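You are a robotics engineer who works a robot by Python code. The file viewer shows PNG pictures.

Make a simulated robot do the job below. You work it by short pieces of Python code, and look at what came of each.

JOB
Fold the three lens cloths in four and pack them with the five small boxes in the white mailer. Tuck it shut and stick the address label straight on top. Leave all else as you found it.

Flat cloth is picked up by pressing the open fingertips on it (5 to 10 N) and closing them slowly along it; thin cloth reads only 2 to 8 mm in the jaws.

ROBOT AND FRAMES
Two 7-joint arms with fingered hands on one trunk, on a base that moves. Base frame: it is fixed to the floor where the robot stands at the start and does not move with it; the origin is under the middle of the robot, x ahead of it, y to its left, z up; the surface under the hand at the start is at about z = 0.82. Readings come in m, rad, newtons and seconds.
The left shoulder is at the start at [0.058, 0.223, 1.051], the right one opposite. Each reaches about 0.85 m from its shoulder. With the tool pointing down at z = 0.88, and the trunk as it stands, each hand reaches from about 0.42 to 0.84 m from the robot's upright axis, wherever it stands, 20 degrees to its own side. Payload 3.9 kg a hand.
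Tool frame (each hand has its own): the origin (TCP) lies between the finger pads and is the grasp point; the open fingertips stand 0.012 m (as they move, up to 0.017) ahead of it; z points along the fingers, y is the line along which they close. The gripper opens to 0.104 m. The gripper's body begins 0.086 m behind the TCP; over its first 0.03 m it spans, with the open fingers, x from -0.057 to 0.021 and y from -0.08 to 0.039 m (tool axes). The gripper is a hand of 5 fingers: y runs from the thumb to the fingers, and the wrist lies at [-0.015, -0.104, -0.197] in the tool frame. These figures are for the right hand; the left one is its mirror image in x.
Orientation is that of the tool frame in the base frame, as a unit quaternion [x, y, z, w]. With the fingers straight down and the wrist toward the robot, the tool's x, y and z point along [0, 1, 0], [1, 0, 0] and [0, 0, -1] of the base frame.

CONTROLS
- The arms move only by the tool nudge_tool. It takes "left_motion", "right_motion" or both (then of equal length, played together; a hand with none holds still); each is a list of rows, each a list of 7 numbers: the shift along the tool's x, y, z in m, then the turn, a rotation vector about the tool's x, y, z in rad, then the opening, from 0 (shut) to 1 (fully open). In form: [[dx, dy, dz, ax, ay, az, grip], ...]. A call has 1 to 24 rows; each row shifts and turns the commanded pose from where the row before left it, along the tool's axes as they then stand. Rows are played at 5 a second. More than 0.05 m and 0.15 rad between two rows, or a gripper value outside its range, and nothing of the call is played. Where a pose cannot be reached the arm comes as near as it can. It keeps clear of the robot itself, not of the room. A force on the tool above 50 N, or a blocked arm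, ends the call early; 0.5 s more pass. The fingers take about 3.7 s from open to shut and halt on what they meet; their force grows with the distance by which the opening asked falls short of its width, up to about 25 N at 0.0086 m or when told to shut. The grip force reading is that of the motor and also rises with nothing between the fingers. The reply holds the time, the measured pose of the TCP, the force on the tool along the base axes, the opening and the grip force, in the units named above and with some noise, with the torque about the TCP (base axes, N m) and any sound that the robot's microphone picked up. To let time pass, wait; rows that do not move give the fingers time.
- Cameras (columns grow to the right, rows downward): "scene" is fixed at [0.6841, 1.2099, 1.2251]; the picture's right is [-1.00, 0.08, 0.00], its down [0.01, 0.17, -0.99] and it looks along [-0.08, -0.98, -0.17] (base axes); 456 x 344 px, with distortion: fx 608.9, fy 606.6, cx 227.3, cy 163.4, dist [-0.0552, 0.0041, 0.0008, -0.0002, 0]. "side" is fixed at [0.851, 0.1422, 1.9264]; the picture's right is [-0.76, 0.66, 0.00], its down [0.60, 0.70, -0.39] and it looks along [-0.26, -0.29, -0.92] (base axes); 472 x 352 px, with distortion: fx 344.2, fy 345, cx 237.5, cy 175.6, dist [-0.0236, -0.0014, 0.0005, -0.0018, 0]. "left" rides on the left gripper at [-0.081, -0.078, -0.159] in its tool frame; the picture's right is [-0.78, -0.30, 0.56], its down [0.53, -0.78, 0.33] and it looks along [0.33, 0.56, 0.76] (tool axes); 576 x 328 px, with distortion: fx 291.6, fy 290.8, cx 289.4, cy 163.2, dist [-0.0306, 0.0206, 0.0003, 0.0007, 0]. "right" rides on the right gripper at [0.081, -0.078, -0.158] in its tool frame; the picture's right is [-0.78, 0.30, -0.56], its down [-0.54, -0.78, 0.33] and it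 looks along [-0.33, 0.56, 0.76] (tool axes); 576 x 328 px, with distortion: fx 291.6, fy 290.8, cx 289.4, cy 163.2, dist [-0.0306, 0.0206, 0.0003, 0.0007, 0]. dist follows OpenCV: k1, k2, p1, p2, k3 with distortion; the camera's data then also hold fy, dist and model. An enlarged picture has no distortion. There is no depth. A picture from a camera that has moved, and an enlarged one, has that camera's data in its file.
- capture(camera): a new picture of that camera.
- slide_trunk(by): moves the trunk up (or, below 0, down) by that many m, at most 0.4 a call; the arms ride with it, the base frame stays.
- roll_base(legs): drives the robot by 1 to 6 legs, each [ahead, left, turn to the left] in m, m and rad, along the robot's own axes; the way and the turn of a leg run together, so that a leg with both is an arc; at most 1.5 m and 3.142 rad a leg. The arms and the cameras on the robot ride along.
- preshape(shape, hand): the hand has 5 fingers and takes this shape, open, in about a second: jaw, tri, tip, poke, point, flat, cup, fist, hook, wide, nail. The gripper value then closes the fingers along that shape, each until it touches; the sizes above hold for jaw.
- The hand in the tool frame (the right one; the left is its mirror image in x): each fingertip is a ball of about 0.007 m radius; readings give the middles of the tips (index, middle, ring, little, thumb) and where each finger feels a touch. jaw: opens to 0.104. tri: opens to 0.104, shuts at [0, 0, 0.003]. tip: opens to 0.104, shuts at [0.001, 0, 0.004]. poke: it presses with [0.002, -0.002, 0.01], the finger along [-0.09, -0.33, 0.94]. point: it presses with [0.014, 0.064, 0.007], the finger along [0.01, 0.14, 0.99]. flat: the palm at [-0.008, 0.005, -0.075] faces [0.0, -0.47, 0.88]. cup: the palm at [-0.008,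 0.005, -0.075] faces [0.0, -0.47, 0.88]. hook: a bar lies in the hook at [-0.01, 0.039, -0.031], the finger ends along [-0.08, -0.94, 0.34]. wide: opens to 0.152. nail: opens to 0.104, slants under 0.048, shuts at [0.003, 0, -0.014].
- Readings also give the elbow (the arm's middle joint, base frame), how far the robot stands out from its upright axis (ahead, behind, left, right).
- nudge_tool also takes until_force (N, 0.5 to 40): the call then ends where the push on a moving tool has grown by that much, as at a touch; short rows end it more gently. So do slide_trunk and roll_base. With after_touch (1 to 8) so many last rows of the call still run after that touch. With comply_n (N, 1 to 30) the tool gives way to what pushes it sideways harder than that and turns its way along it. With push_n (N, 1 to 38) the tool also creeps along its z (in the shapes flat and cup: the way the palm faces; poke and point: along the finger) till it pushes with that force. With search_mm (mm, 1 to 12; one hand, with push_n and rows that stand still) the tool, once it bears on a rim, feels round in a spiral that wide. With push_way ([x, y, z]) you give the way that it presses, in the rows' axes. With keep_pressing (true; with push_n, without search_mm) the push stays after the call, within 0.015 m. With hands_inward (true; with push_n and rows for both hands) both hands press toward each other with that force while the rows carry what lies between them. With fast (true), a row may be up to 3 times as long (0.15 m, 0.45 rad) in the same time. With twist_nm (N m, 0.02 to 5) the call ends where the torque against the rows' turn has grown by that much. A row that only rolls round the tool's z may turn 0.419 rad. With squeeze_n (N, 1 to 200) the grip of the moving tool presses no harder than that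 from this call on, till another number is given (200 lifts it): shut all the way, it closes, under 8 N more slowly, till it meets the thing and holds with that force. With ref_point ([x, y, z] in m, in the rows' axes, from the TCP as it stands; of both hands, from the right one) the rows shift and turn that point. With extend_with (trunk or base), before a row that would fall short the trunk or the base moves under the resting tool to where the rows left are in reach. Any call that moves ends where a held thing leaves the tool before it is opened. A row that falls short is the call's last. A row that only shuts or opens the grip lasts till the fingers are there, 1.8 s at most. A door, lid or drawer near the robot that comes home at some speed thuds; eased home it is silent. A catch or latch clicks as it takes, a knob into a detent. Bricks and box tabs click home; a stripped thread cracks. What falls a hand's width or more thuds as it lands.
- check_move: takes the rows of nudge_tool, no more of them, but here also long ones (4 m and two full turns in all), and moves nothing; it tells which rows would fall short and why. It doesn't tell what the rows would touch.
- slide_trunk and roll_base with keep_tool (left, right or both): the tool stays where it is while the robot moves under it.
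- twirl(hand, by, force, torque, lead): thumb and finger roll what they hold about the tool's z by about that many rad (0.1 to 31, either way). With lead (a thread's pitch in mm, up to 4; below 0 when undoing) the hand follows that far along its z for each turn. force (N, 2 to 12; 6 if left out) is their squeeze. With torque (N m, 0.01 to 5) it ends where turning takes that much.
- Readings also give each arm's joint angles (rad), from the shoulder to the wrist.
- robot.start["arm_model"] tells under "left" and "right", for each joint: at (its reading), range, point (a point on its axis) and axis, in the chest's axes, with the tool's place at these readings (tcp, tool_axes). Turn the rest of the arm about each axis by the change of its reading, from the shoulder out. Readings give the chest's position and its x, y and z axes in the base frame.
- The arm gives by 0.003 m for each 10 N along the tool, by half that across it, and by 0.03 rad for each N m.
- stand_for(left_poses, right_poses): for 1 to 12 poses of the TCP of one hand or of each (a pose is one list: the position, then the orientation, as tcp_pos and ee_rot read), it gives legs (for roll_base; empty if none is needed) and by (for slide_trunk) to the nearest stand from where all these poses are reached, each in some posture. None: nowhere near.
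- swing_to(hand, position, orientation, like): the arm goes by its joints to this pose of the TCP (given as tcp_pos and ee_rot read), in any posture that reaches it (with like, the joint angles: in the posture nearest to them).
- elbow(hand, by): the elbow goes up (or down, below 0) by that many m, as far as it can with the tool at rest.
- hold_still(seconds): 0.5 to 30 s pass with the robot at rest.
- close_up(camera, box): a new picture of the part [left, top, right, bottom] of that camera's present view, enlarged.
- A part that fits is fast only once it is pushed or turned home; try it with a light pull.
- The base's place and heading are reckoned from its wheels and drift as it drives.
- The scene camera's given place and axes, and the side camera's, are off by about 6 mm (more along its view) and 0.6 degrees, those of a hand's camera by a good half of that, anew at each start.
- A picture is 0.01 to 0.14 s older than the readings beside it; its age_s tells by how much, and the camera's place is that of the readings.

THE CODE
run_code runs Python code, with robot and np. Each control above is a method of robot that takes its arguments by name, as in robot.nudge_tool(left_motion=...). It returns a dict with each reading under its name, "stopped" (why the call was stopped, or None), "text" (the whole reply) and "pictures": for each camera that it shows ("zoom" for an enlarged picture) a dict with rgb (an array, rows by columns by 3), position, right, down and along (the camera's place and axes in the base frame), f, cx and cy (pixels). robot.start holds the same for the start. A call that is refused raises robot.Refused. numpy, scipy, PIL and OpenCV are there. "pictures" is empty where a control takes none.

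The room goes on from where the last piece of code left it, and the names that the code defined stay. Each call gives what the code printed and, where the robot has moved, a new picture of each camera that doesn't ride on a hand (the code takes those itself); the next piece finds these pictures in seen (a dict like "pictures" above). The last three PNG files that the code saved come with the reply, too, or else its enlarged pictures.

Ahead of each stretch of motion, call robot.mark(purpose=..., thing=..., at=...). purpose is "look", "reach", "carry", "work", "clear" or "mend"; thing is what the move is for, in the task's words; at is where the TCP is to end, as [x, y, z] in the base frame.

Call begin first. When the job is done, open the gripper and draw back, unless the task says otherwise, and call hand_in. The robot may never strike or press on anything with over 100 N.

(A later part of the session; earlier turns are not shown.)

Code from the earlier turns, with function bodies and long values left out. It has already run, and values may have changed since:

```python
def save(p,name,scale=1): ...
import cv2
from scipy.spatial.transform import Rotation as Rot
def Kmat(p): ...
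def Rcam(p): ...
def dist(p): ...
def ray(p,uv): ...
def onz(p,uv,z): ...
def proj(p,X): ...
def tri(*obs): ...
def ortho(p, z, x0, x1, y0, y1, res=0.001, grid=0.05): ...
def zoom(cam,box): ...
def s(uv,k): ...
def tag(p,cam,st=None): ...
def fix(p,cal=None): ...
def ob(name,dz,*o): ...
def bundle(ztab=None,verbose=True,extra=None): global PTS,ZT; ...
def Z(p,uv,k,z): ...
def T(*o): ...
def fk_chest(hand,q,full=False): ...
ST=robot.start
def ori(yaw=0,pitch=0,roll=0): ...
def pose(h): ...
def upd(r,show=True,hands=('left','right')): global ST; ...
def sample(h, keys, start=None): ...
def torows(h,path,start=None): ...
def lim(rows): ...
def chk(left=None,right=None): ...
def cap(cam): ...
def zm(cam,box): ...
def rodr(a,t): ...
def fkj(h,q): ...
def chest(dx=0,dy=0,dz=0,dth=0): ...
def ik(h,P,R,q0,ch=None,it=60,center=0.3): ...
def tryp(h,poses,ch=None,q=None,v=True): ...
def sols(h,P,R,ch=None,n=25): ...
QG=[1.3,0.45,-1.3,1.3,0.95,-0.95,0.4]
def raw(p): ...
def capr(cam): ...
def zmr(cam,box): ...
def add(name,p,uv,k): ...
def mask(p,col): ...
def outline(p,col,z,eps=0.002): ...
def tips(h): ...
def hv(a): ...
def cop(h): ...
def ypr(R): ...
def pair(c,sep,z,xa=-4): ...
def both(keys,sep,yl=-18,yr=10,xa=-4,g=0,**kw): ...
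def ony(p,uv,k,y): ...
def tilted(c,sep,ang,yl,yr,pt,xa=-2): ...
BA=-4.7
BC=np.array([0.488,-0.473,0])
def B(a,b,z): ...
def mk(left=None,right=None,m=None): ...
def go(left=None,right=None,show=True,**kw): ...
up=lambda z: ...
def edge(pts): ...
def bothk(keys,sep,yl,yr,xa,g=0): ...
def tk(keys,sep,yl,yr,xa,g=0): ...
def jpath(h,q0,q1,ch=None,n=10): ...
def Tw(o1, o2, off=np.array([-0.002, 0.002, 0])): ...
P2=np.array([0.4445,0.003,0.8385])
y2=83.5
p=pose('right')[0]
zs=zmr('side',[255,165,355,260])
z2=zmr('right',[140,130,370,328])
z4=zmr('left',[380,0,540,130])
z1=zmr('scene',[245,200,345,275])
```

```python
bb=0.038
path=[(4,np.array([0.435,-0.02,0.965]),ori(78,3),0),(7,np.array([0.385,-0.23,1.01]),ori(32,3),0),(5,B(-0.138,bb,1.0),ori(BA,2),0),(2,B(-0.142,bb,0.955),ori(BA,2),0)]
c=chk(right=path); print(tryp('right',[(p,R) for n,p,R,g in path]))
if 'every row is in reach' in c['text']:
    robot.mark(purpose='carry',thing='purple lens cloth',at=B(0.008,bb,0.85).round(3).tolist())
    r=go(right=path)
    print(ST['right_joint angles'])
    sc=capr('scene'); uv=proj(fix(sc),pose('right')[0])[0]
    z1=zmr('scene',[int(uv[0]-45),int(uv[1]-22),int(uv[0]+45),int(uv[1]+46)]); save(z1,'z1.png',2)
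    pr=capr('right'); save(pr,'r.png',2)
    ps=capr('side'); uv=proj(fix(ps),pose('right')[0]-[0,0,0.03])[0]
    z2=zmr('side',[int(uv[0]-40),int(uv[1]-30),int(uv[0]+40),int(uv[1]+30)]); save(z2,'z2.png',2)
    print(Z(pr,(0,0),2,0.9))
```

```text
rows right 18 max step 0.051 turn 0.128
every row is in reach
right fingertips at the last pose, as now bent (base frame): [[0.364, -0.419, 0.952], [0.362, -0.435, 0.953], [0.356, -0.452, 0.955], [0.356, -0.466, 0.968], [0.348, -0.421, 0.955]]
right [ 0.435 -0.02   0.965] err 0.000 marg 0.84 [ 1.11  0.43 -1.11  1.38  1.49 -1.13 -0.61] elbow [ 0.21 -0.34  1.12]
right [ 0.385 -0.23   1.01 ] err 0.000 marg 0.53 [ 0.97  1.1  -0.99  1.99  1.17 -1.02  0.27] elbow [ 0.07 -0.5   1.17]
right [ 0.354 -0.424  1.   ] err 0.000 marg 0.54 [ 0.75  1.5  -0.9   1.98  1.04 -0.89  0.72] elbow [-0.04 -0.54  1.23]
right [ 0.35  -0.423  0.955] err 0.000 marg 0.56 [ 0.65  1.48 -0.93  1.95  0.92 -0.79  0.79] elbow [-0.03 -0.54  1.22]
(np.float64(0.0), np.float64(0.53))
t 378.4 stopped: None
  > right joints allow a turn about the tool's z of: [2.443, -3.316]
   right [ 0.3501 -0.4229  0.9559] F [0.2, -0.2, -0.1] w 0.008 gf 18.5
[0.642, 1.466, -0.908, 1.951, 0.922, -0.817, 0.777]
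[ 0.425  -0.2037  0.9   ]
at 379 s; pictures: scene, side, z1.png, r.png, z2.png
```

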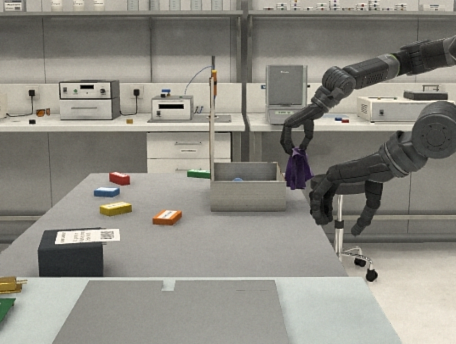

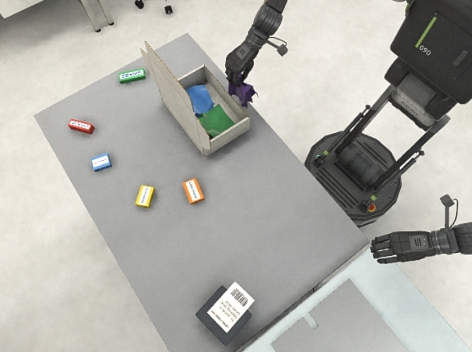

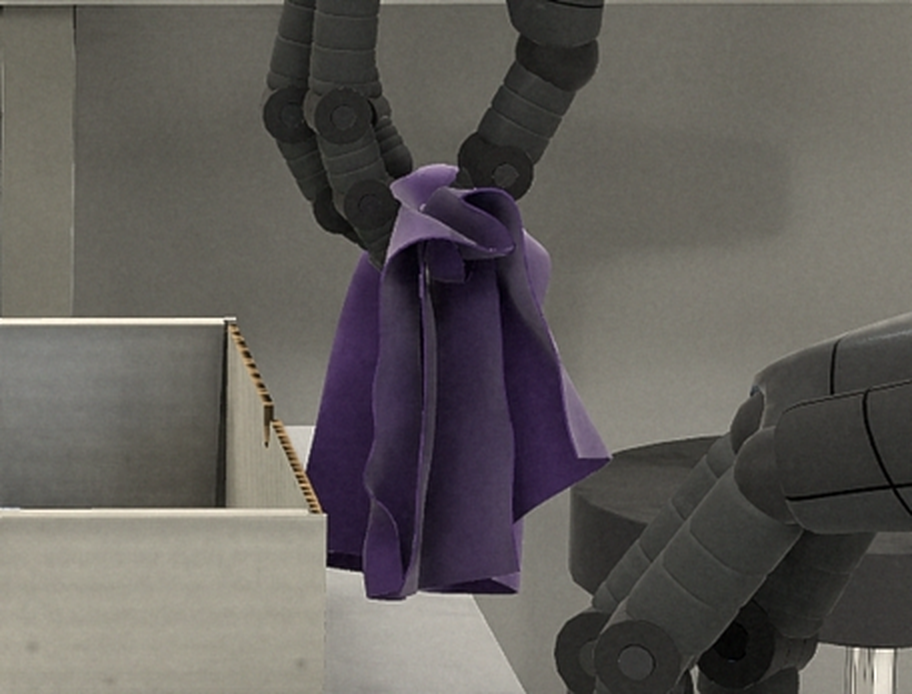

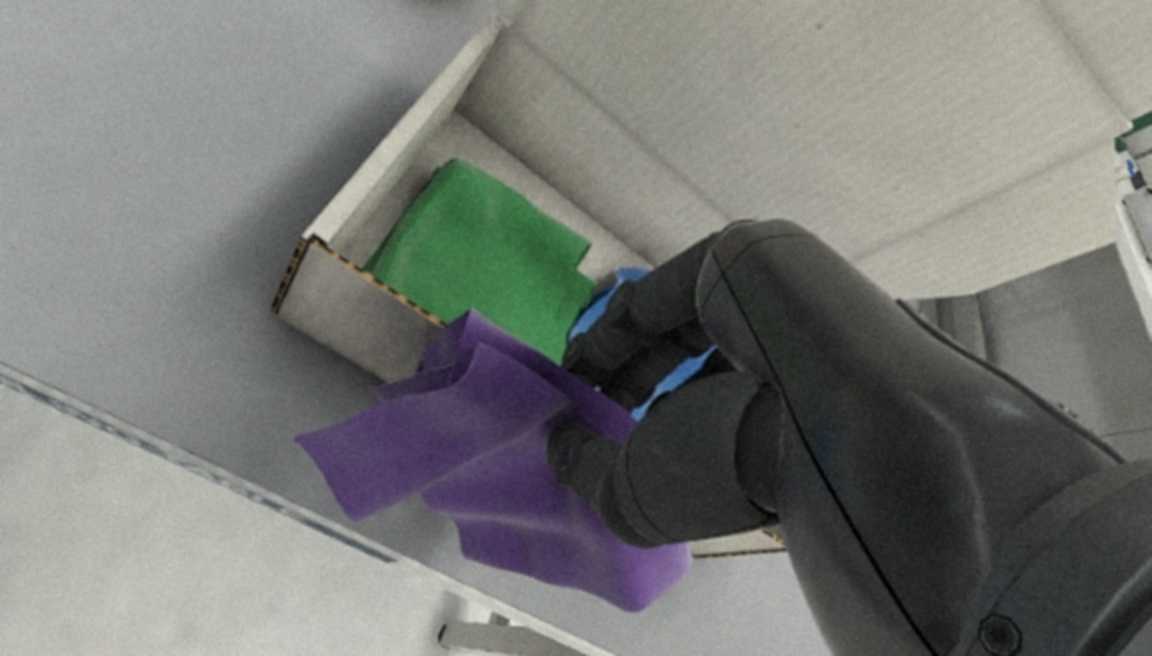

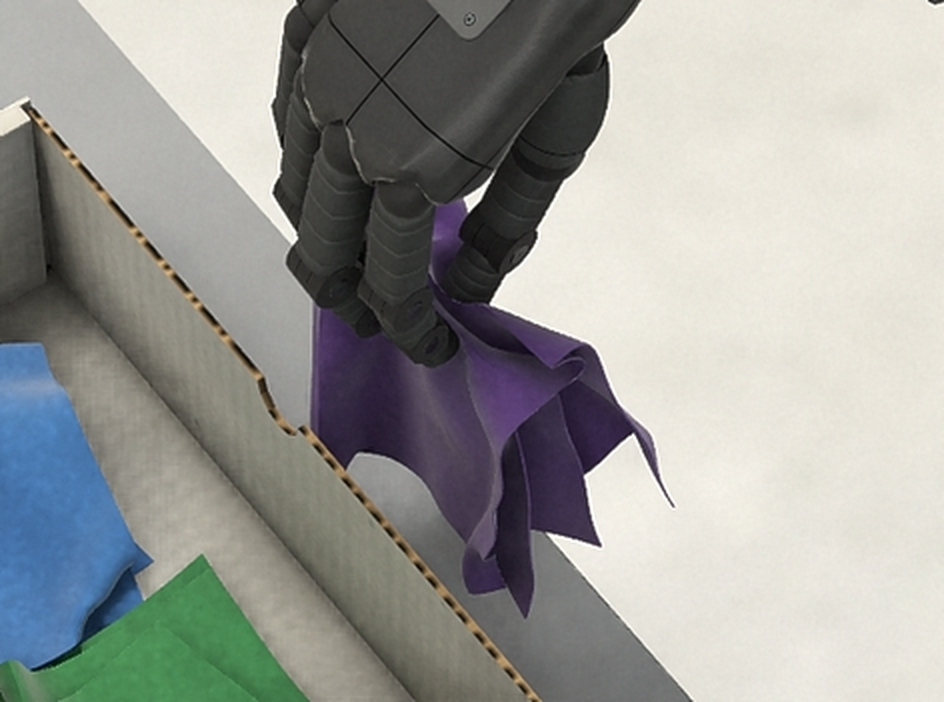

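```python
Rb=ori(BA,2)
p1=[(2,B(-0.127,bb,0.93),Rb,0),(4,B(-0.062,bb,0.924),Rb,0),(3,B(-0.037,bb,0.882),ori(BA,0),0),(2,B(-0.018,bb,0.862),ori(BA,-4),0),(2,B(0.008,bb,0.851),ori(BA,-8),0)]
c=chk(right=p1)
if 'every row is in reach' in c['text']:
    r=go(right=p1)
    print(ST['right_joint angles'])
    z1=zmr('side',[190,84,250,136]); save(z1,'z1.png',2)
    pr=capr('right'); save(pr,'r.png',2)
    save(ortho(fix(pr),0.84,0.38,0.62,-0.56,-0.30,0.0004),'o.png')
```

```text
rows right 13 max step 0.019 turn 0.035
every row is in reach
right fingertips at the last pose, as now bent (base frame): [[0.512, -0.43, 0.846], [0.51, -0.448, 0.846], [0.505, -0.465, 0.85], [0.507, -0.479, 0.862], [0.496, -0.437, 0.851]]
t 382.9 stopped: None
  > right joints allow a turn about the tool's z of: [1.396, -0.698]
   right [ 0.4994 -0.4364  0.8511] F [0.1, 0.0, -0.1] w 0.0081 gf 17.6
[0.935, 0.827, -1.004, 0.998, 1.084, -0.895, 0.202]
at 383 s; pictures: scene, side, z1.png, r.png, o.png
```

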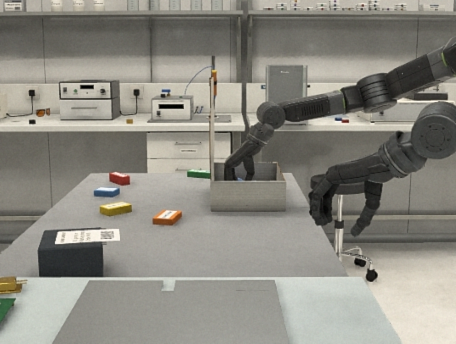

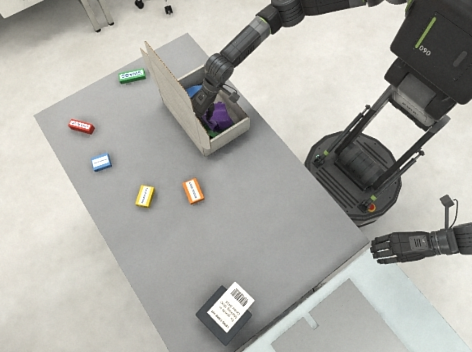

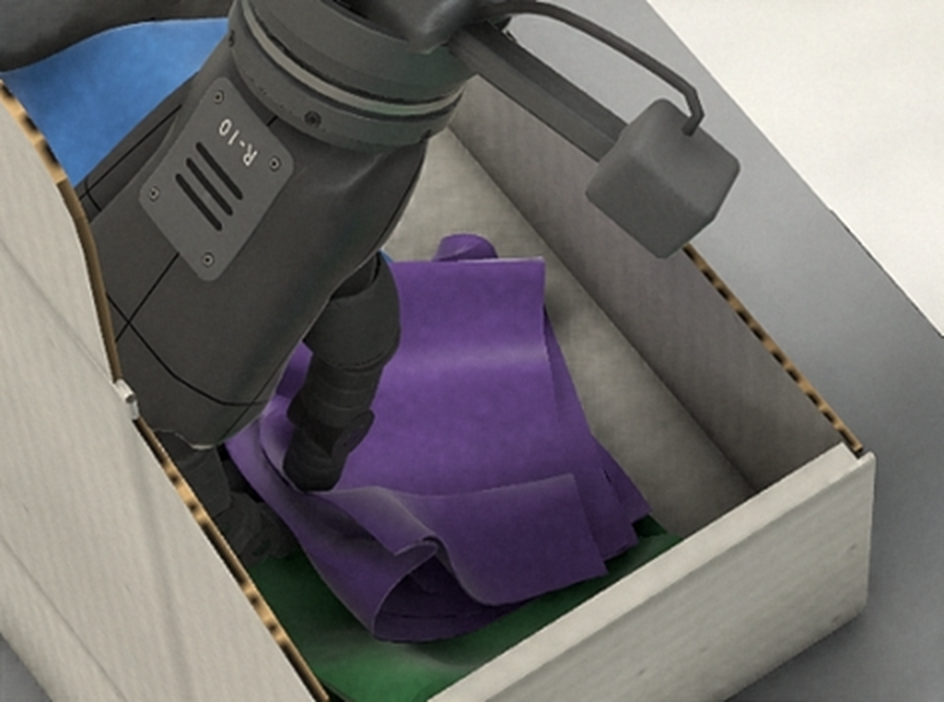

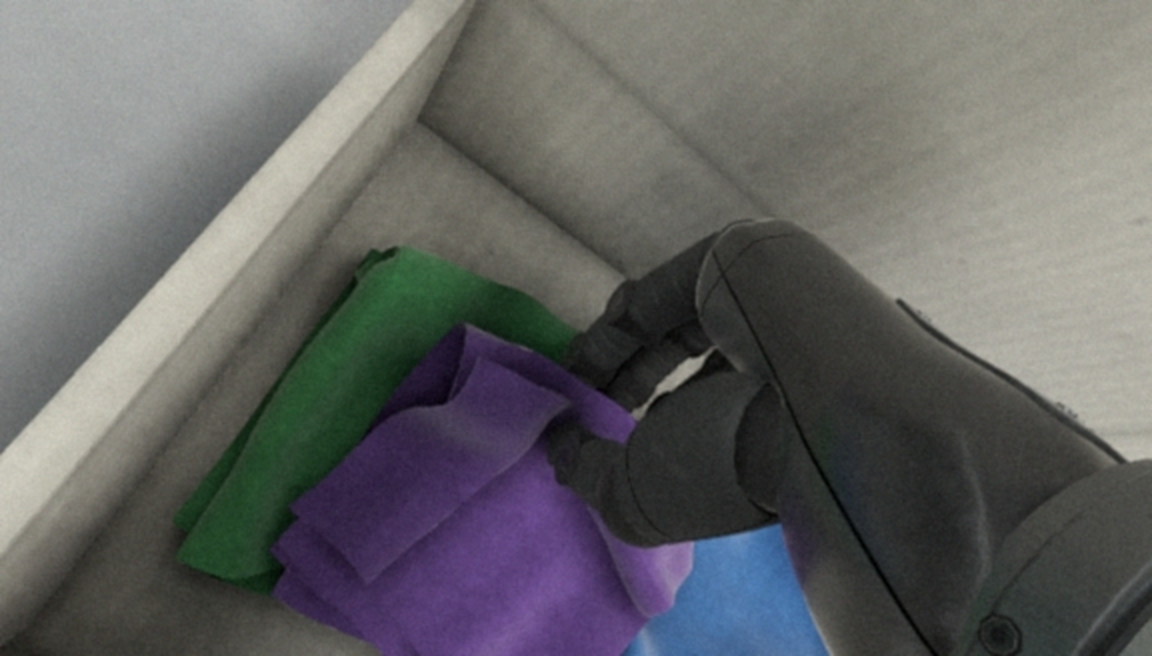

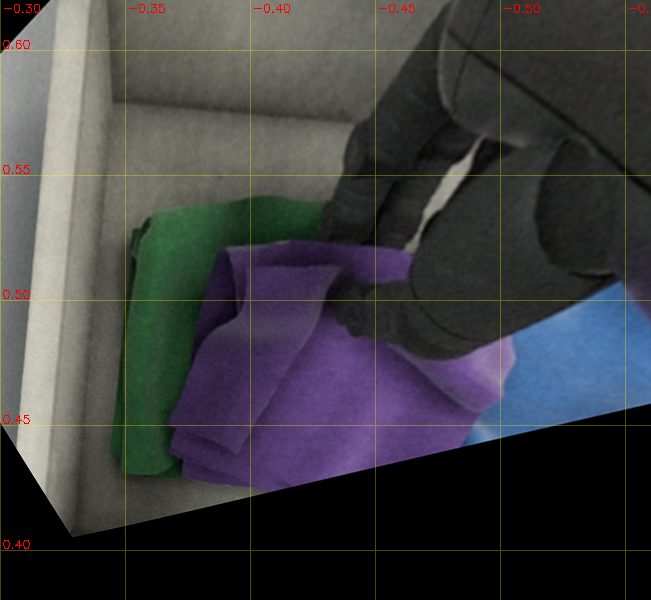

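```python
b2=bb
p2=[(2,B(0.012,b2,0.849),ori(BA,0),0),(3,B(0.017,b2,0.855),ori(BA,10),0.22),(3,B(0.034,b2,0.862),ori(BA,22),0.4),(2,B(0.050,b2,0.861),ori(BA,25),0.4),(2,B(0.043,b2,0.895),ori(BA,24),0.4),(4,B(-0.04,b2-0.01,0.985),ori(BA,15),0.5)]
c=chk(right=p2)
if 'every row is in reach' in c['text']:
    robot.mark(purpose='clear',thing='purple lens cloth',at=B(-0.04,b2-0.01,0.985).round(3).tolist())
    r=go(right=p2)
    print(ST['right_joint angles'])
    z1=zmr('side',[182,80,252,140]); save(z1,'z1.png',2)
    pr=capr('right'); save(pr,'r.png',2)
    save(ortho(fix(pr),0.84,0.38,0.62,-0.56,-0.30,0.0004),'o.png')
```

```text
rows right 16 max step 0.039 turn 0.070
every row is in reach
right fingertips at the last pose, as now bent (base frame): [[0.464, -0.436, 0.986], [0.463, -0.454, 0.985], [0.456, -0.47, 0.986], [0.453, -0.484, 0.999], [0.447, -0.442, 0.984]]
t 386.6 stopped: None
  > right joints allow a turn about the tool's z of: [2.793, -2.967]
   right [ 0.451  -0.4422  0.9856] F [-0.2, -0.4, -0.4] w 0.0503 gf 0.2
[0.712, 1.279, -0.838, 1.709, 0.819, -0.707, 0.688]
at 387 s; pictures: scene, side, z1.png, r.png, o.png
```

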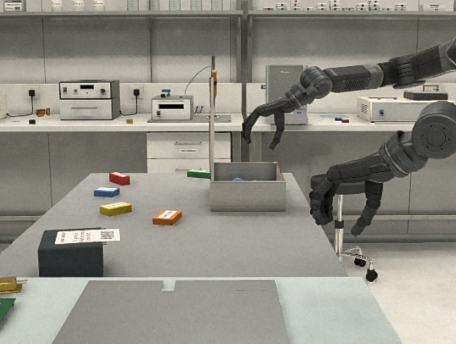

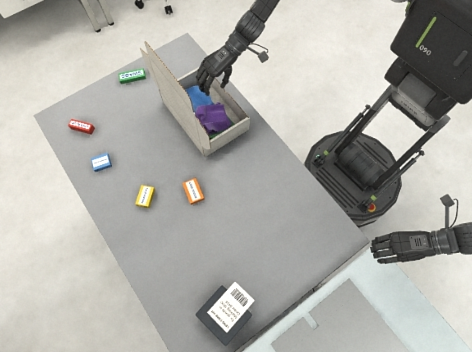

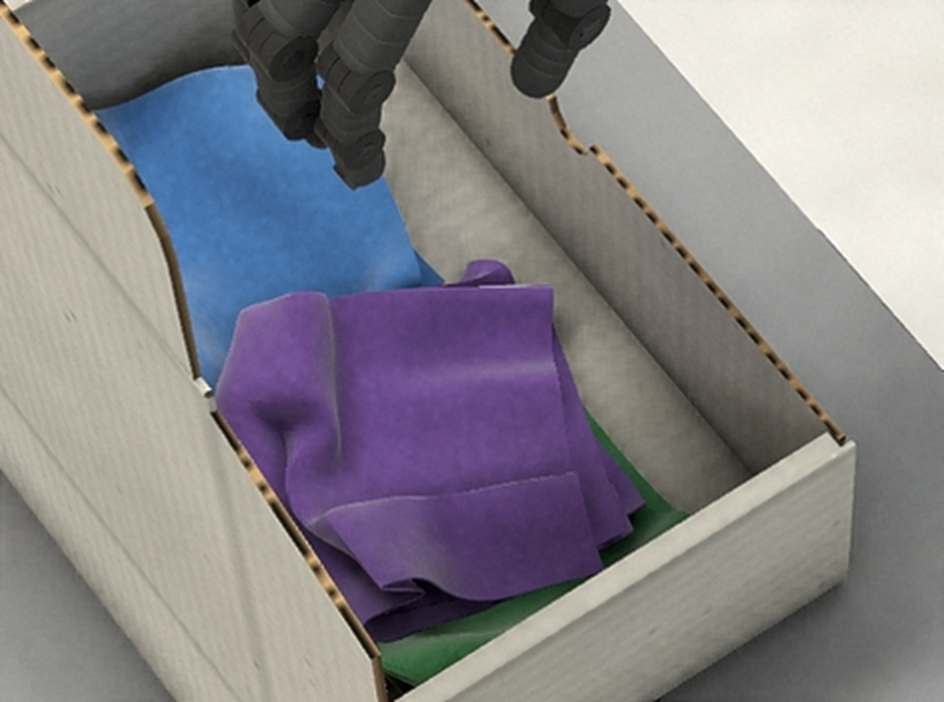

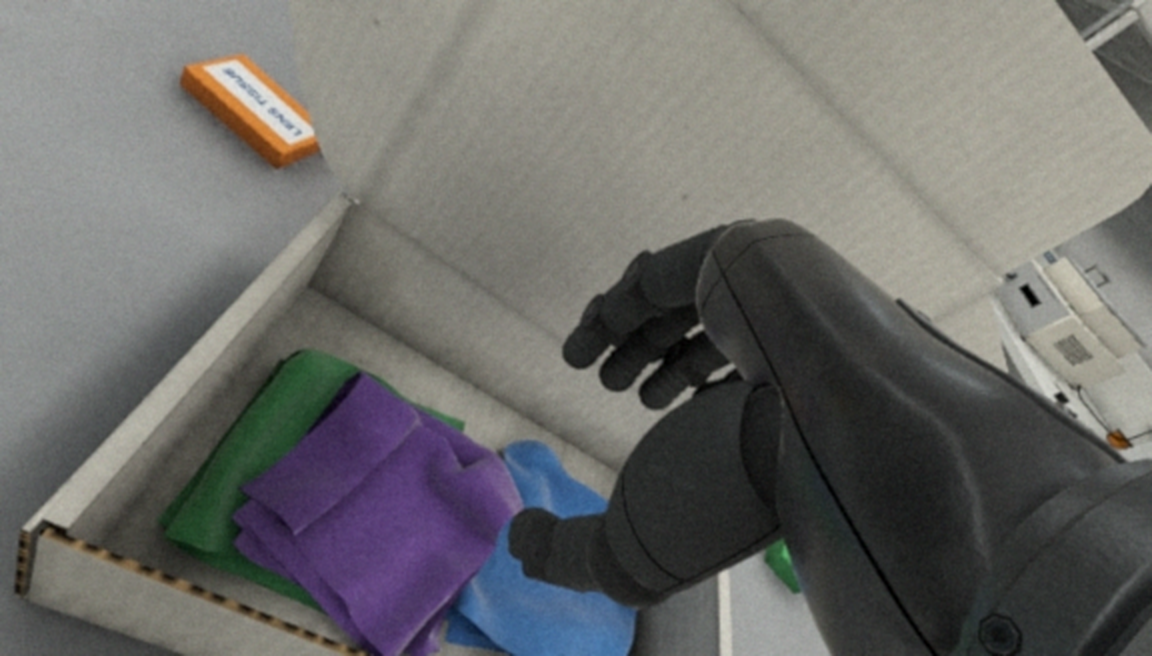

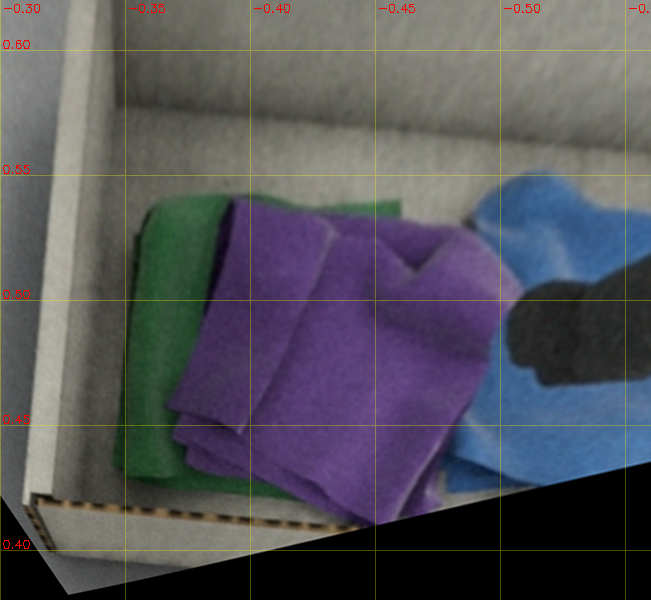

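```python
def handpts(h,w=0.05):
    S=[(-0.015,-0.065,-0.14,0.04),(-0.035,-0.02,-0.105,0.025),(0,-0.02,-0.105,0.024),(0.081,-0.078,-0.158,0.026),(0.04,-0.085,-0.165,0.012),(-0.015,-0.104,-0.197,0.047),
       (0,-0.04-0.2*w,-0.075,0.017),(0,-0.028-0.35*w,-0.035,0.011),(0,-0.008-0.5*w,0.003,0.009)]
    for x,dz in ((0.006,0),(-0.011,0),(-0.028,-0.004),(-0.044,-0.016)):
        S+=[(x*1.05,0.02,-0.085+dz/2,0.014),(x,0.033+0.35*w,-0.04+dz,0.01),(x,0.02+0.42*w,-0.018+dz,0.009),(x,0.007+0.5*w,0.004+dz,0.007)]
    S=np.array(S)
    if h=='left': S[:,0]*=-1
    return S
def dbox(P,lo,hi):
    d=np.maximum(np.maximum(np.array(lo)-P,P-np.array(hi)),0); return np.linalg.norm(d,axis=1)
MB=dict(c=BC.copy(),a=BA)
def tob(P):
    d=np.atleast_2d(P)-MB['c']; return np.stack([d@hv(MB['a']),d@hv(MB['a']+90),d[:,2]],1)
LID=[((0.095,-0.135,0.9),(0.1,0.135,1.16)),((0.095,-0.204,0.9),(0.1,0.204,1.07))]
WALL=[((-0.098,-0.145,0.82),(-0.094,0.145,0.902)),((0.094,-0.145,0.82),(0.098,0.145,0.902)),((-0.098,0.136,0.82),(0.098,0.145,0.902)),((-0.098,-0.145,0.82),(0.098,-0.136,0.902))]
def clear(h,P,R,pts,w=0.05,obs=None):
    S=handpts(h,w); X=P+S[:,:3]@R.T; r=S[:,3]
    t=np.linspace(0,1,10)[:,None]
    A=np.vstack([pts[1]*(1-t)+pts[3]*t,pts[3]*(1-t)+pts[5]*t]); ra=np.r_[[0.06]*10,np.linspace(0.058,0.042,10)]
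    f=lambda X,r,O: min((dbox(tob(X),lo,hi)-r).min() for lo,hi in O)
    return round(f(X,r,obs or LID),3),round(f(X,r,WALL),3),round(f(A,ra,(obs or LID)+WALL),3)
def chat(x,y,th,dz=0):
    Rz=Rot.from_euler('z',th,degrees=True).as_matrix()
    return Rz,Rz@np.array([-0.029-dz*0.25,0,1.251+dz])+np.array([x,y,0])
def ev(h,poses,ch,q=QG,w=0.05,obs=None):
    for P,R in poses:
        P=np.array(P);q,e,m,pts=ik(h,P,R,q,ch); print(h,P.round(3),'err %.3f marg %.2f'%(e,m),np.round(q,2),'elb',pts[3].round(2),'clr',clear(h,P,R,pts,w,obs))
    return q
print('stand 1')
for st in [(0.17,-0.24,-20),(0.15,-0.26,-25)]:
    print(st); ev('left',[((0.845,-0.35,0.835),ori(-52)),(B(0.025,0.055,0.87),ori(-65)),((0.71,-0.2605,0.832),ori(-107)),(B(-0.045,0.055,0.865),ori(-95))],chat(*st))
ps=capr('side');sc=capr('scene')
print('stool',T((ps,(168,11),1),(sc,(372,275),1)),Z(ps,(168,13),1,0),Z(ps,(139,8),1,0),Z(sc,(372,280),1,0),Z(sc,(360,266),1,0),'desk legs',Z(ps,(98,31),1,0),Z(ps,(112,25),1,0))
save(zmr('side',[0,0,240,120]),'z1.png',2)
```

```text
stand 1
(0.17, -0.24, -20)
left [ 0.845 -0.35   0.835] err 0.000 marg 0.45 [ 1.12  0.17 -1.18  0.49  1.35 -0.71 -0.41] elb [ 0.55 -0.1   1.12] clr (np.float64(0.107), np.float64(0.137), np.float64(0.069))
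left [ 0.517 -0.42   0.87 ] err 0.000 marg 0.66 [ 0.9   0.39 -1.41  1.86  0.55 -1.11  0.7 ] elb [ 0.52 -0.02  1.06] clr (np.float64(-0.003), np.float64(0.002), np.float64(0.062))
left [ 0.71  -0.26   0.832] err 0.000 marg 0.94 [ 1.02  0.58 -1.28  1.08  1.82 -1.07 -1.28] elb [0.54 0.04 1.11] clr (np.float64(0.08), np.float64(0.087), np.float64(0.142))
left [ 0.448 -0.414  0.865] err 0.000 marg 0.61 [ 0.93  0.41 -1.49  1.9   0.85 -0.95  0.19] elb [ 0.53 -0.01  1.07] clr (np.float64(0.077), np.float64(0.025), np.float64(0.074))
(0.15, -0.26, -25)
left [ 0.845 -0.35   0.835] err 0.000 marg 0.57 [ 1.09  0.35 -1.17  0.6   1.37 -0.71 -0.39] elb [ 0.55 -0.1   1.11] clr (np.float64(0.107), np.float64(0.137), np.float64(0.071))
left [ 0.517 -0.42   0.87 ] err 0.000 marg 0.59 [ 0.87  0.55 -1.36  1.93  0.56 -1.09  0.7 ] elb [ 0.52 -0.02  1.07] clr (np.float64(-0.003), np.float64(0.002), np.float64(0.062))
left [ 0.71  -0.26   0.832] err 0.000 marg 0.94 [ 0.98  0.72 -1.24  1.1   1.86 -1.07 -1.33] elb [0.54 0.03 1.11] clr (np.float64(0.08), np.float64(0.087), np.float64(0.141))
left [ 0.448 -0.414  0.865] err 0.000 marg 0.54 [ 0.89  0.57 -1.43  1.97  0.85 -0.93  0.18] elb [ 0.53 -0.01  1.07] clr (np.float64(0.077), np.float64(0.025), np.float64(0.074))
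stool (array([-0.2324, -1.7952,  0.0475]), [0.105, 0.105]) [-0.1319 -1.8219  0.    ] [ 0.0056 -2.0101  0.    ] [-0.3729 -1.8908  0.    ] [-0.3738 -2.1185  0.    ] desk legs [ 0.3671 -2.0163 -0.    ] [ 0.2565 -1.9982  0.    ]
at 387 s; pictures: z1.png
```

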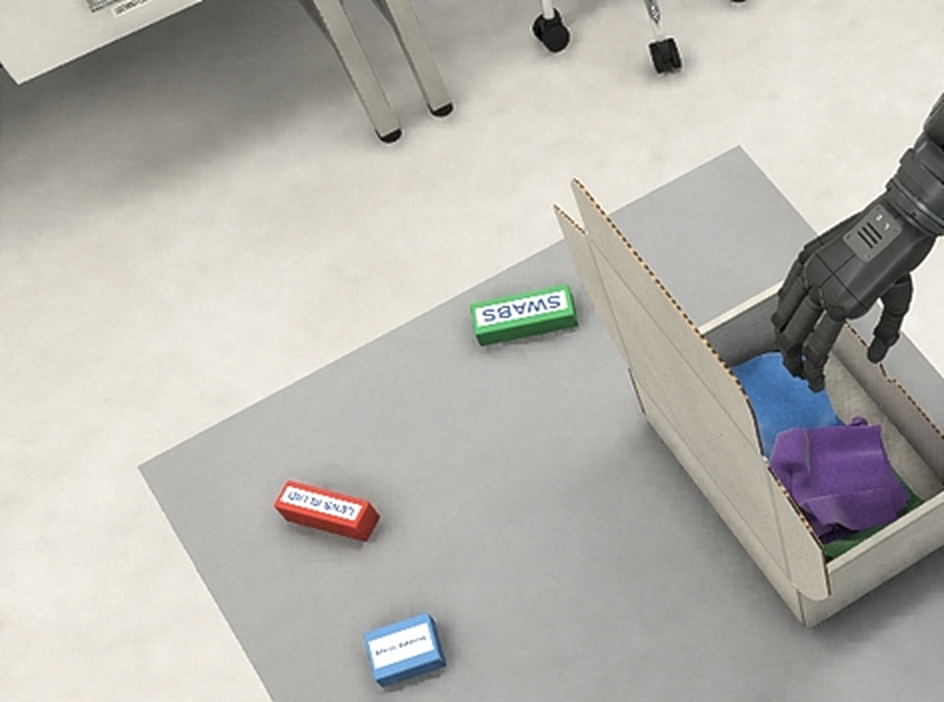

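```python
def clear2(*a,**k): return tuple(float(v) for v in clear_(*a,**k))
if 'clear_' not in globals(): clear_=clear; clear=clear2
for rl in (20,-20):
    R=ori(85,0,rl); print(rl,R@np.array([-0.015,-0.104,-0.197]))
print('left'); ev('left',[(B(0.04,0.065,0.87),ori(-12,15)),(B(0.04,0.065,0.87),ori(-20,20))],chat(0.15,-0.26,-25))
for st in [(0.33,-1.16,85,-0.08),(0.40,-1.14,95,-0.08),(0.42,-1.13,100,0),(0.46,-1.10,105,0),(0.36,-1.15,90,0)]:
    print(st); ev('right',[((0.60,-0.799,0.835),ori(63,0,-10)),(B(0.035,-0.012,0.865),ori(80,0,-20)),((0.87,-0.725,0.84),ori(33,0,-10)),(B(0.04,-0.075,0.86),ori(80,0,-20)),((0.891,-0.5585,0.833),ori(69,0,0)),(B(-0.042,-0.06,0.855),ori(80))],chat(*st))
```

```text
20 [ 0.0721 -0.1107  0.18  ]
-20 [-0.0621 -0.099   0.1902]
left
left [ 0.533 -0.411  0.87 ] err 0.000 marg 0.28 [ 0.58  0.28 -1.28  1.91 -0.27 -1.72  1.43] elb [ 0.45 -0.07  0.99] clr (0.004, 0.008, 0.077)
left [ 0.533 -0.411  0.87 ] err 0.000 marg 0.48 [ 0.43  0.32 -1.18  1.96 -0.43 -1.53  1.26] elb [ 0.41 -0.04  0.97] clr (0.006, 0.008, 0.07)
(0.33, -1.16, 85, -0.08)
right [ 0.6   -0.799  0.835] err 0.000 marg 0.23 [ 1.16  0.92 -1.66  2.28  0.51 -1.72  1.73] elb [ 0.82 -0.97  1.08] clr (0.07, 0.118, 0.159)
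right [ 0.522 -0.488  0.865] err 0.000 marg 0.55 [ 1.34  0.15 -1.51  0.87  0.66 -1.25  0.86] elb [ 0.61 -0.83  1.1 ] clr (0.015, 0.012, -0.005)
right [ 0.87  -0.725  0.84 ] err 0.000 marg 0.60 [ 1.09  1.18 -1.36  1.64  0.7  -1.41  1.44] elb [ 0.86 -1.05  1.11] clr (0.148, 0.171, 0.175)
right [ 0.522 -0.551  0.86 ] err 0.000 marg 0.57 [ 1.28  0.33 -1.48  1.28  0.58 -1.44  1.01] elb [ 0.67 -0.85  1.08] clr (0.013, 0.006, 0.005)
right [ 0.891 -0.558  0.833] err 0.000 marg 0.77 [ 1.15  0.83 -1.2   0.8   1.15 -0.79  0.3 ] elb [ 0.8  -0.95  1.08] clr (0.183, 0.203, 0.238)
right [ 0.441 -0.529  0.855] err 0.000 marg 0.66 [ 1.21  0.26 -1.34  1.21  0.63 -1.23  1.1 ] elb [ 0.65 -0.85  1.06] clr (0.075, 0.02, 0.01)
(0.4, -1.14, 95, -0.08)
right [ 0.6   -0.799  0.835] err 0.000 marg 0.10 [ 1.54  0.74 -2.17  2.41  0.72 -1.76  2.31] elb [ 0.81 -0.82  1.15] clr (0.07, 0.118, 0.139)
right [ 0.522 -0.488  0.865] err 0.000 marg 0.65 [ 1.47  0.32 -1.78  1.17  0.83 -1.36  1.18] elb [ 0.68 -0.77  1.13] clr (0.015, 0.012, -0.023)
right [ 0.87  -0.725  0.84 ] err 0.000 marg 0.52 [ 1.23  1.42 -1.64  1.97  0.73 -1.48  1.76] elb [ 0.93 -1.    1.15] clr (0.148, 0.171, 0.175)
right [ 0.522 -0.551  0.86 ] err 0.000 marg 0.46 [ 1.39  0.44 -1.68  1.49  0.71 -1.54  1.3 ] elb [ 0.71 -0.78  1.11] clr (0.013, 0.006, -0.027)
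right [ 0.891 -0.558  0.833] err 0.000 marg 1.09 [ 1.17  1.24 -1.48  1.36  1.   -0.77  0.86] elb [ 0.91 -0.95  1.12] clr (0.183, 0.203, 0.252)
right [ 0.441 -0.529  0.855] err 0.000 marg 0.65 [ 1.25  0.39 -1.46  1.42  0.65 -1.35  1.37] elb [ 0.7  -0.79  1.08] clr (0.075, 0.02, -0.028)
(0.42, -1.13, 100, 0)
right [ 0.6   -0.799  0.835] err 0.000 marg 0.21 [ 1.16  0.77 -2.01  2.24  0.48 -1.8   2.27] elb [ 0.81 -0.82  1.14] clr (0.07, 0.118, 0.14)
right [ 0.522 -0.488  0.865] err 0.000 marg 0.71 [ 1.27  0.32 -1.69  1.03  0.67 -1.3   1.22] elb [ 0.67 -0.77  1.16] clr (0.015, 0.012, -0.013)
right [ 0.87  -0.725  0.84 ] err 0.000 marg 0.62 [ 0.91  1.37 -1.55  1.88  0.61 -1.38  1.95] elb [ 0.94 -0.96  1.2 ] clr (0.148, 0.171, 0.175)
right [ 0.522 -0.551  0.86 ] err 0.000 marg 0.51 [ 1.15  0.44 -1.56  1.36  0.52 -1.5   1.31] elb [ 0.71 -0.78  1.13] clr (0.013, 0.006, -0.022)
right [ 0.891 -0.558  0.833] err 0.000 marg 1.19 [ 0.9   1.22 -1.38  1.3   0.83 -0.64  1.05] elb [ 0.92 -0.92  1.17] clr (0.183, 0.203, 0.252)
right [ 0.441 -0.529  0.855] err 0.000 marg 0.73 [ 1.04  0.37 -1.34  1.29  0.45 -1.28  1.37] elb [ 0.69 -0.8   1.1 ] clr (0.075, 0.02, -0.022)
(0.46, -1.1, 105, 0)
right [ 0.6   -0.799  0.835] err 0.000 marg 0.18 [ 1.29  0.57 -2.24  2.29  0.66 -1.83  2.64] elb [ 0.76 -0.73  1.16] clr (0.07, 0.118, 0.097)
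right [ 0.522 -0.488  0.865] err 0.000 marg 0.62 [ 1.33  0.39 -1.82  1.22  0.74 -1.39  1.42] elb [ 0.7  -0.71  1.17] clr (0.015, 0.012, -0.022)
right [ 0.87  -0.725  0.84 ] err 0.000 marg 0.44 [ 0.93  1.46 -1.68  2.07  0.58 -1.45  2.16] elb [ 0.97 -0.9   1.21] clr (0.148, 0.171, 0.175)
right [ 0.522 -0.551  0.86 ] err 0.000 marg 0.42 [ 1.22  0.47 -1.69  1.5   0.6  -1.59  1.5 ] elb [ 0.73 -0.73  1.14] clr (0.013, 0.006, -0.027)
right [ 0.891 -0.558  0.833] err 0.000 marg 0.94 [ 0.92  1.39 -1.54  1.58  0.63 -0.67  1.43] elb [ 0.96 -0.89  1.2 ] clr (0.183, 0.203, 0.252)
right [ 0.441 -0.529  0.855] err 0.000 marg 0.63 [ 1.06  0.43 -1.44  1.43  0.47 -1.38  1.55] elb [ 0.72 -0.74  1.1 ] clr (0.075, 0.02, -0.042)
(0.36, -1.15, 90, 0)
right [ 0.6   -0.799  0.835] err 0.000 marg 0.30 [ 0.8   0.86 -1.5   2.13  0.27 -1.71  1.73] elb [ 0.82 -0.97  1.09] clr (0.07, 0.118, 0.159)
right [ 0.522 -0.488  0.865] err 0.000 marg 0.51 [ 1.17  0.11 -1.39  0.7   0.47 -1.16  0.89] elb [ 0.6  -0.84  1.13] clr (0.015, 0.012, 0.004)
right [ 0.87  -0.725  0.84 ] err 0.000 marg 0.66 [ 0.76  1.15 -1.18  1.59  0.56 -1.35  1.57] elb [ 0.87 -1.03  1.15] clr (0.148, 0.171, 0.175)
right [ 0.522 -0.551  0.86 ] err 0.000 marg 0.63 [ 1.07  0.3  -1.35  1.15  0.38 -1.38  1.02] elb [ 0.66 -0.86  1.1 ] clr (0.013, 0.006, 0.008)
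right [ 0.891 -0.558  0.833] err 0.000 marg 0.74 [ 0.95  0.84 -1.09  0.78  1.05 -0.66  0.39] elb [ 0.81 -0.95  1.12] clr (0.183, 0.203, 0.241)
right [ 0.441 -0.529  0.855] err 0.000 marg 0.63 [ 1.03  0.23 -1.24  1.08  0.44 -1.14  1.11] elb [ 0.64 -0.86  1.09] clr (0.075, 0.02, 0.014)
at 387 s; pictures: none, as the robot has not moved
```

```python
R=ori(-95,0,20); print(R@np.array([0.015,-0.104,-0.197]))
for st in [(0.18,-0.18,-55,0),(0.18,-0.20,-50,0),(0.18,-0.15,-60,-0.04)]:
    print(st); ev('left',[((0.71,-0.2605,0.832),ori(-107)),(B(-0.043,0.058,0.865),ori(-95)),((0.845,-0.35,0.834),ori(-52,0,10)),(B(0.035,0.072,0.868),ori(-92,0,20)),((0.891,-0.5585,0.833),ori(-111,0,35)),((0.891,-0.5585,0.833),ori(-111,0,45)),((0.891,-0.5585,0.833),ori(-21,0,-30)),(B(0.025,-0.003,0.868),ori(-92,0,25))],chat(*st))
for st in [(0.12,-0.52,25,0),(0.12,-0.53,15,-0.06)]:
    print(st); ev('right',[((0.87,-0.725,0.84),ori(33,0,0)),((0.87,-0.725,0.84),ori(33,10,0)),((0.60,-0.799,0.835),ori(63))],chat(*st))
for st in [(0.0,-0.47,-4.7,0),(0.04,-0.47,-4.7,0)]:
    print(st); ev('right',[((0.60,-0.799,0.835),ori(63)),(B(-0.033,-0.058,0.85),ori(-4.7)),(B(0.03,-0.07,0.855),ori(-4.7,8))],chat(*st),w=0.04)
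```

```text
[-0.044   0.1082  0.1902]
(0.18, -0.18, -55, 0)
left [ 0.71  -0.26   0.832] err 0.000 marg 0.85 [ 0.67  1.37 -1.24  1.65  2.01 -0.57 -1.08] elb [0.66 0.07 1.19] clr (0.08, 0.087, 0.146)
left [ 0.45  -0.412  0.865] err 0.000 marg 0.34 [ 0.67  0.82 -1.25  2.17  0.51 -1.05  0.64] elb [ 0.64 -0.06  1.07] clr (0.075, 0.022, 0.04)
left [ 0.845 -0.35   0.834] err 0.000 marg 1.09 [ 0.72  1.04 -1.04  1.42  0.69 -0.78  0.59] elb [ 0.67 -0.01  1.12] clr (0.088, 0.111, 0.105)
left [ 0.529 -0.404  0.868] err 0.000 marg 0.32 [ 0.62  0.85 -1.21  2.19  0.22 -1.22  0.57] elb [ 0.64 -0.04  1.07] clr (0.015, 0.008, 0.046)
left [ 0.891 -0.558  0.833] err 0.017 marg 0.00 [ 1.13  0.28 -0.88  0.03  1.87 -0.6  -2.06] elb [ 0.6  -0.26  1.13] clr (0.154, 0.156, -0.009)
left [ 0.891 -0.558  0.833] err 1.535 marg 0.00 [ 2.97 -0.27  0.24  0.03  2.86 -2.01 -3.  ] elb [ 0.32 -0.14  1.57] clr (0.143, 0.144, 0.305)
left [ 0.891 -0.558  0.833] err 1.210 marg 0.00 [ 2.97 -0.4  -1.02  0.03  1.59 -2.01 -3.  ] elb [ 0.27 -0.18  1.54] clr (0.193, 0.213, 0.305)
left [ 0.513 -0.478  0.868] err 1.345 marg 0.00 [ 2.97 -0.4  -0.64  0.03  1.97 -1.69 -3.  ] elb [ 0.28 -0.17  1.55] clr (0.027, 0.026, 0.305)
(0.18, -0.2, -50, 0)
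left [ 0.71  -0.26   0.832] err 0.000 marg 0.91 [ 0.69  1.29 -1.21  1.61  1.96 -0.66 -1.09] elb [0.64 0.08 1.17] clr (0.08, 0.087, 0.146)
left [ 0.45  -0.412  0.865] err 0.000 marg 0.34 [ 0.68  0.78 -1.26  2.17  0.54 -1.05  0.57] elb [ 0.63 -0.05  1.06] clr (0.075, 0.022, 0.046)
left [ 0.845 -0.35   0.834] err 0.000 marg 1.13 [ 0.76  0.96 -1.05  1.38  0.7  -0.79  0.5 ] elb [ 0.65 -0.01  1.11] clr (0.088, 0.111, 0.102)
left [ 0.529 -0.404  0.868] err 0.000 marg 0.33 [ 0.63  0.82 -1.23  2.19  0.24 -1.19  0.51] elb [ 0.62 -0.03  1.06] clr (0.015, 0.008, 0.051)
left [ 0.891 -0.558  0.833] err 0.022 marg 0.31 [ 1.07  0.34 -1.04  0.34  1.8  -0.55 -1.81] elb [ 0.61 -0.22  1.11] clr (0.154, 0.156, -0.004)
left [ 0.891 -0.558  0.833] err 0.000 marg 0.19 [ 1.04  0.27 -0.76  0.23  1.74 -0.45 -2.14] elb [ 0.6  -0.23  1.1 ] clr (0.143, 0.144, -0.022)
left [ 0.891 -0.558  0.833] err 0.021 marg 0.02 [ 1.12  0.23 -1.08  0.05  1.68 -0.43  0.09] elb [ 0.59 -0.25  1.12] clr (0.193, 0.213, -0.018)
left [ 0.513 -0.478  0.868] err 1.294 marg 0.00 [ 2.97 -0.18  0.3   0.03  2.86 -2.01 -3.  ] elb [ 0.34 -0.13  1.57] clr (0.027, 0.026, 0.31)
(0.18, -0.15, -60, -0.04)
left [ 0.71  -0.26   0.832] err 0.000 marg 0.73 [ 0.74  1.52 -1.31  1.78  2.02 -0.53 -0.98] elb [0.68 0.08 1.19] clr (0.08, 0.087, 0.146)
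left [ 0.45  -0.412  0.865] err 0.000 marg 0.26 [ 0.78  0.87 -1.26  2.26  0.57 -1.13  0.76] elb [ 0.67 -0.08  1.06] clr (0.075, 0.022, 0.028)
left [ 0.845 -0.35   0.834] err 0.000 marg 0.96 [ 0.75  1.18 -1.07  1.55  0.73 -0.85  0.69] elb [0.69 0.   1.12] clr (0.088, 0.111, 0.111)
left [ 0.529 -0.404  0.868] err 0.000 marg 0.24 [ 0.73  0.9  -1.22  2.28  0.31 -1.33  0.65] elb [ 0.67 -0.06  1.05] clr (0.015, 0.008, 0.033)
left [ 0.891 -0.558  0.833] err 0.000 marg 0.50 [ 1.09  0.57 -1.11  0.53  1.7  -0.54 -1.51] elb [ 0.65 -0.2   1.09] clr (0.154, 0.156, 0.031)
left [ 0.891 -0.558  0.833] err 0.000 marg 0.72 [ 1.    0.65 -1.12  0.75  1.43 -0.34 -1.29] elb [ 0.66 -0.17  1.07] clr (0.143, 0.144, 0.05)
left [ 0.891 -0.558  0.833] err 0.000 marg 0.54 [ 0.99  0.56 -0.83  0.58  1.   -0.57  0.74] elb [ 0.65 -0.19  1.07] clr (0.193, 0.213, 0.033)
left [ 0.513 -0.478  0.868] err 0.000 marg 0.45 [ 0.88  0.66 -1.33  2.07  0.28 -1.41  0.64] elb [ 0.65 -0.15  1.04] clr (0.027, 0.026, -0.001)
(0.12, -0.52, 25, 0)
right [ 0.87  -0.725  0.84 ] err 0.000 marg 0.61 [ 0.98  0.81 -1.05  0.64  1.62 -0.71 -0.56] elb [ 0.5  -0.84  1.13] clr (0.164, 0.197, 0.09)
right [ 0.87  -0.725  0.84 ] err 0.000 marg 0.77 [ 0.79  0.87 -0.85  0.8   1.64 -0.56 -0.63] elb [ 0.48 -0.87  1.1 ] clr (0.144, 0.177, 0.11)
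right [ 0.6   -0.799  0.835] err 0.000 marg 0.50 [ 0.12  1.58 -0.88  1.71  2.36 -0.36 -1.27] elb [ 0.38 -1.01  1.24] clr (0.075, 0.123, 0.172)
(0.12, -0.53, 15, -0.06)
right [ 0.87  -0.725  0.84 ] err 0.000 marg 0.61 [ 1.15  0.62 -1.09  0.65  1.47 -0.84 -0.47] elb [ 0.5  -0.84  1.09] clr (0.164, 0.197, 0.092)
right [ 0.87  -0.725  0.84 ] err 0.000 marg 0.80 [ 1.    0.72 -0.95  0.84  1.46 -0.68 -0.48] elb [ 0.47 -0.88  1.06] clr (0.144, 0.177, 0.116)
right [ 0.6   -0.799  0.835] err 0.000 marg 0.73 [ 0.48  1.44 -0.89  1.78  1.84 -0.68 -0.8 ] elb [ 0.32 -1.04  1.15] clr (0.075, 0.123, 0.172)
(0.0, -0.47, -4.7, 0)
right [ 0.6   -0.799  0.835] err 0.018 marg 0.25 [ 1.14  0.36 -1.08  0.28  1.82 -1.17 -1.54] elb [ 0.27 -0.82  1.13] clr (0.077, 0.126, 0.16)
right [ 0.45  -0.528  0.85 ] err 0.000 marg 0.56 [ 0.77  0.35 -1.26  1.74  0.23 -1.45  1.24] elb [ 0.21 -0.8   1.03] clr (0.071, 0.008, 0.109)
right [ 0.512 -0.545  0.855] err 0.000 marg 0.72 [ 0.8   0.34 -1.23  1.61  0.13 -1.29  1.22] elb [ 0.21 -0.8   1.04] clr (0.014, 0.013, 0.091)
(0.04, -0.47, -4.7, 0)
right [ 0.6   -0.799  0.835] err 0.000 marg 0.58 [ 1.04  0.53 -1.05  0.62  1.77 -1.13 -1.38] elb [ 0.28 -0.86  1.11] clr (0.077, 0.126, 0.17)
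right [ 0.45  -0.528  0.85 ] err 0.000 marg 0.47 [ 0.65  0.36 -1.2   1.87  0.13 -1.54  1.22] elb [ 0.22 -0.81  1.01] clr (0.071, 0.008, 0.104)
right [ 0.512 -0.545  0.855] err 0.000 marg 0.63 [ 0.69  0.37 -1.18  1.75  0.05 -1.38  1.2 ] elb [ 0.23 -0.81  1.02] clr (0.014, 0.013, 0.088)
at 387 s; pictures: none, as the robot has not moved
```

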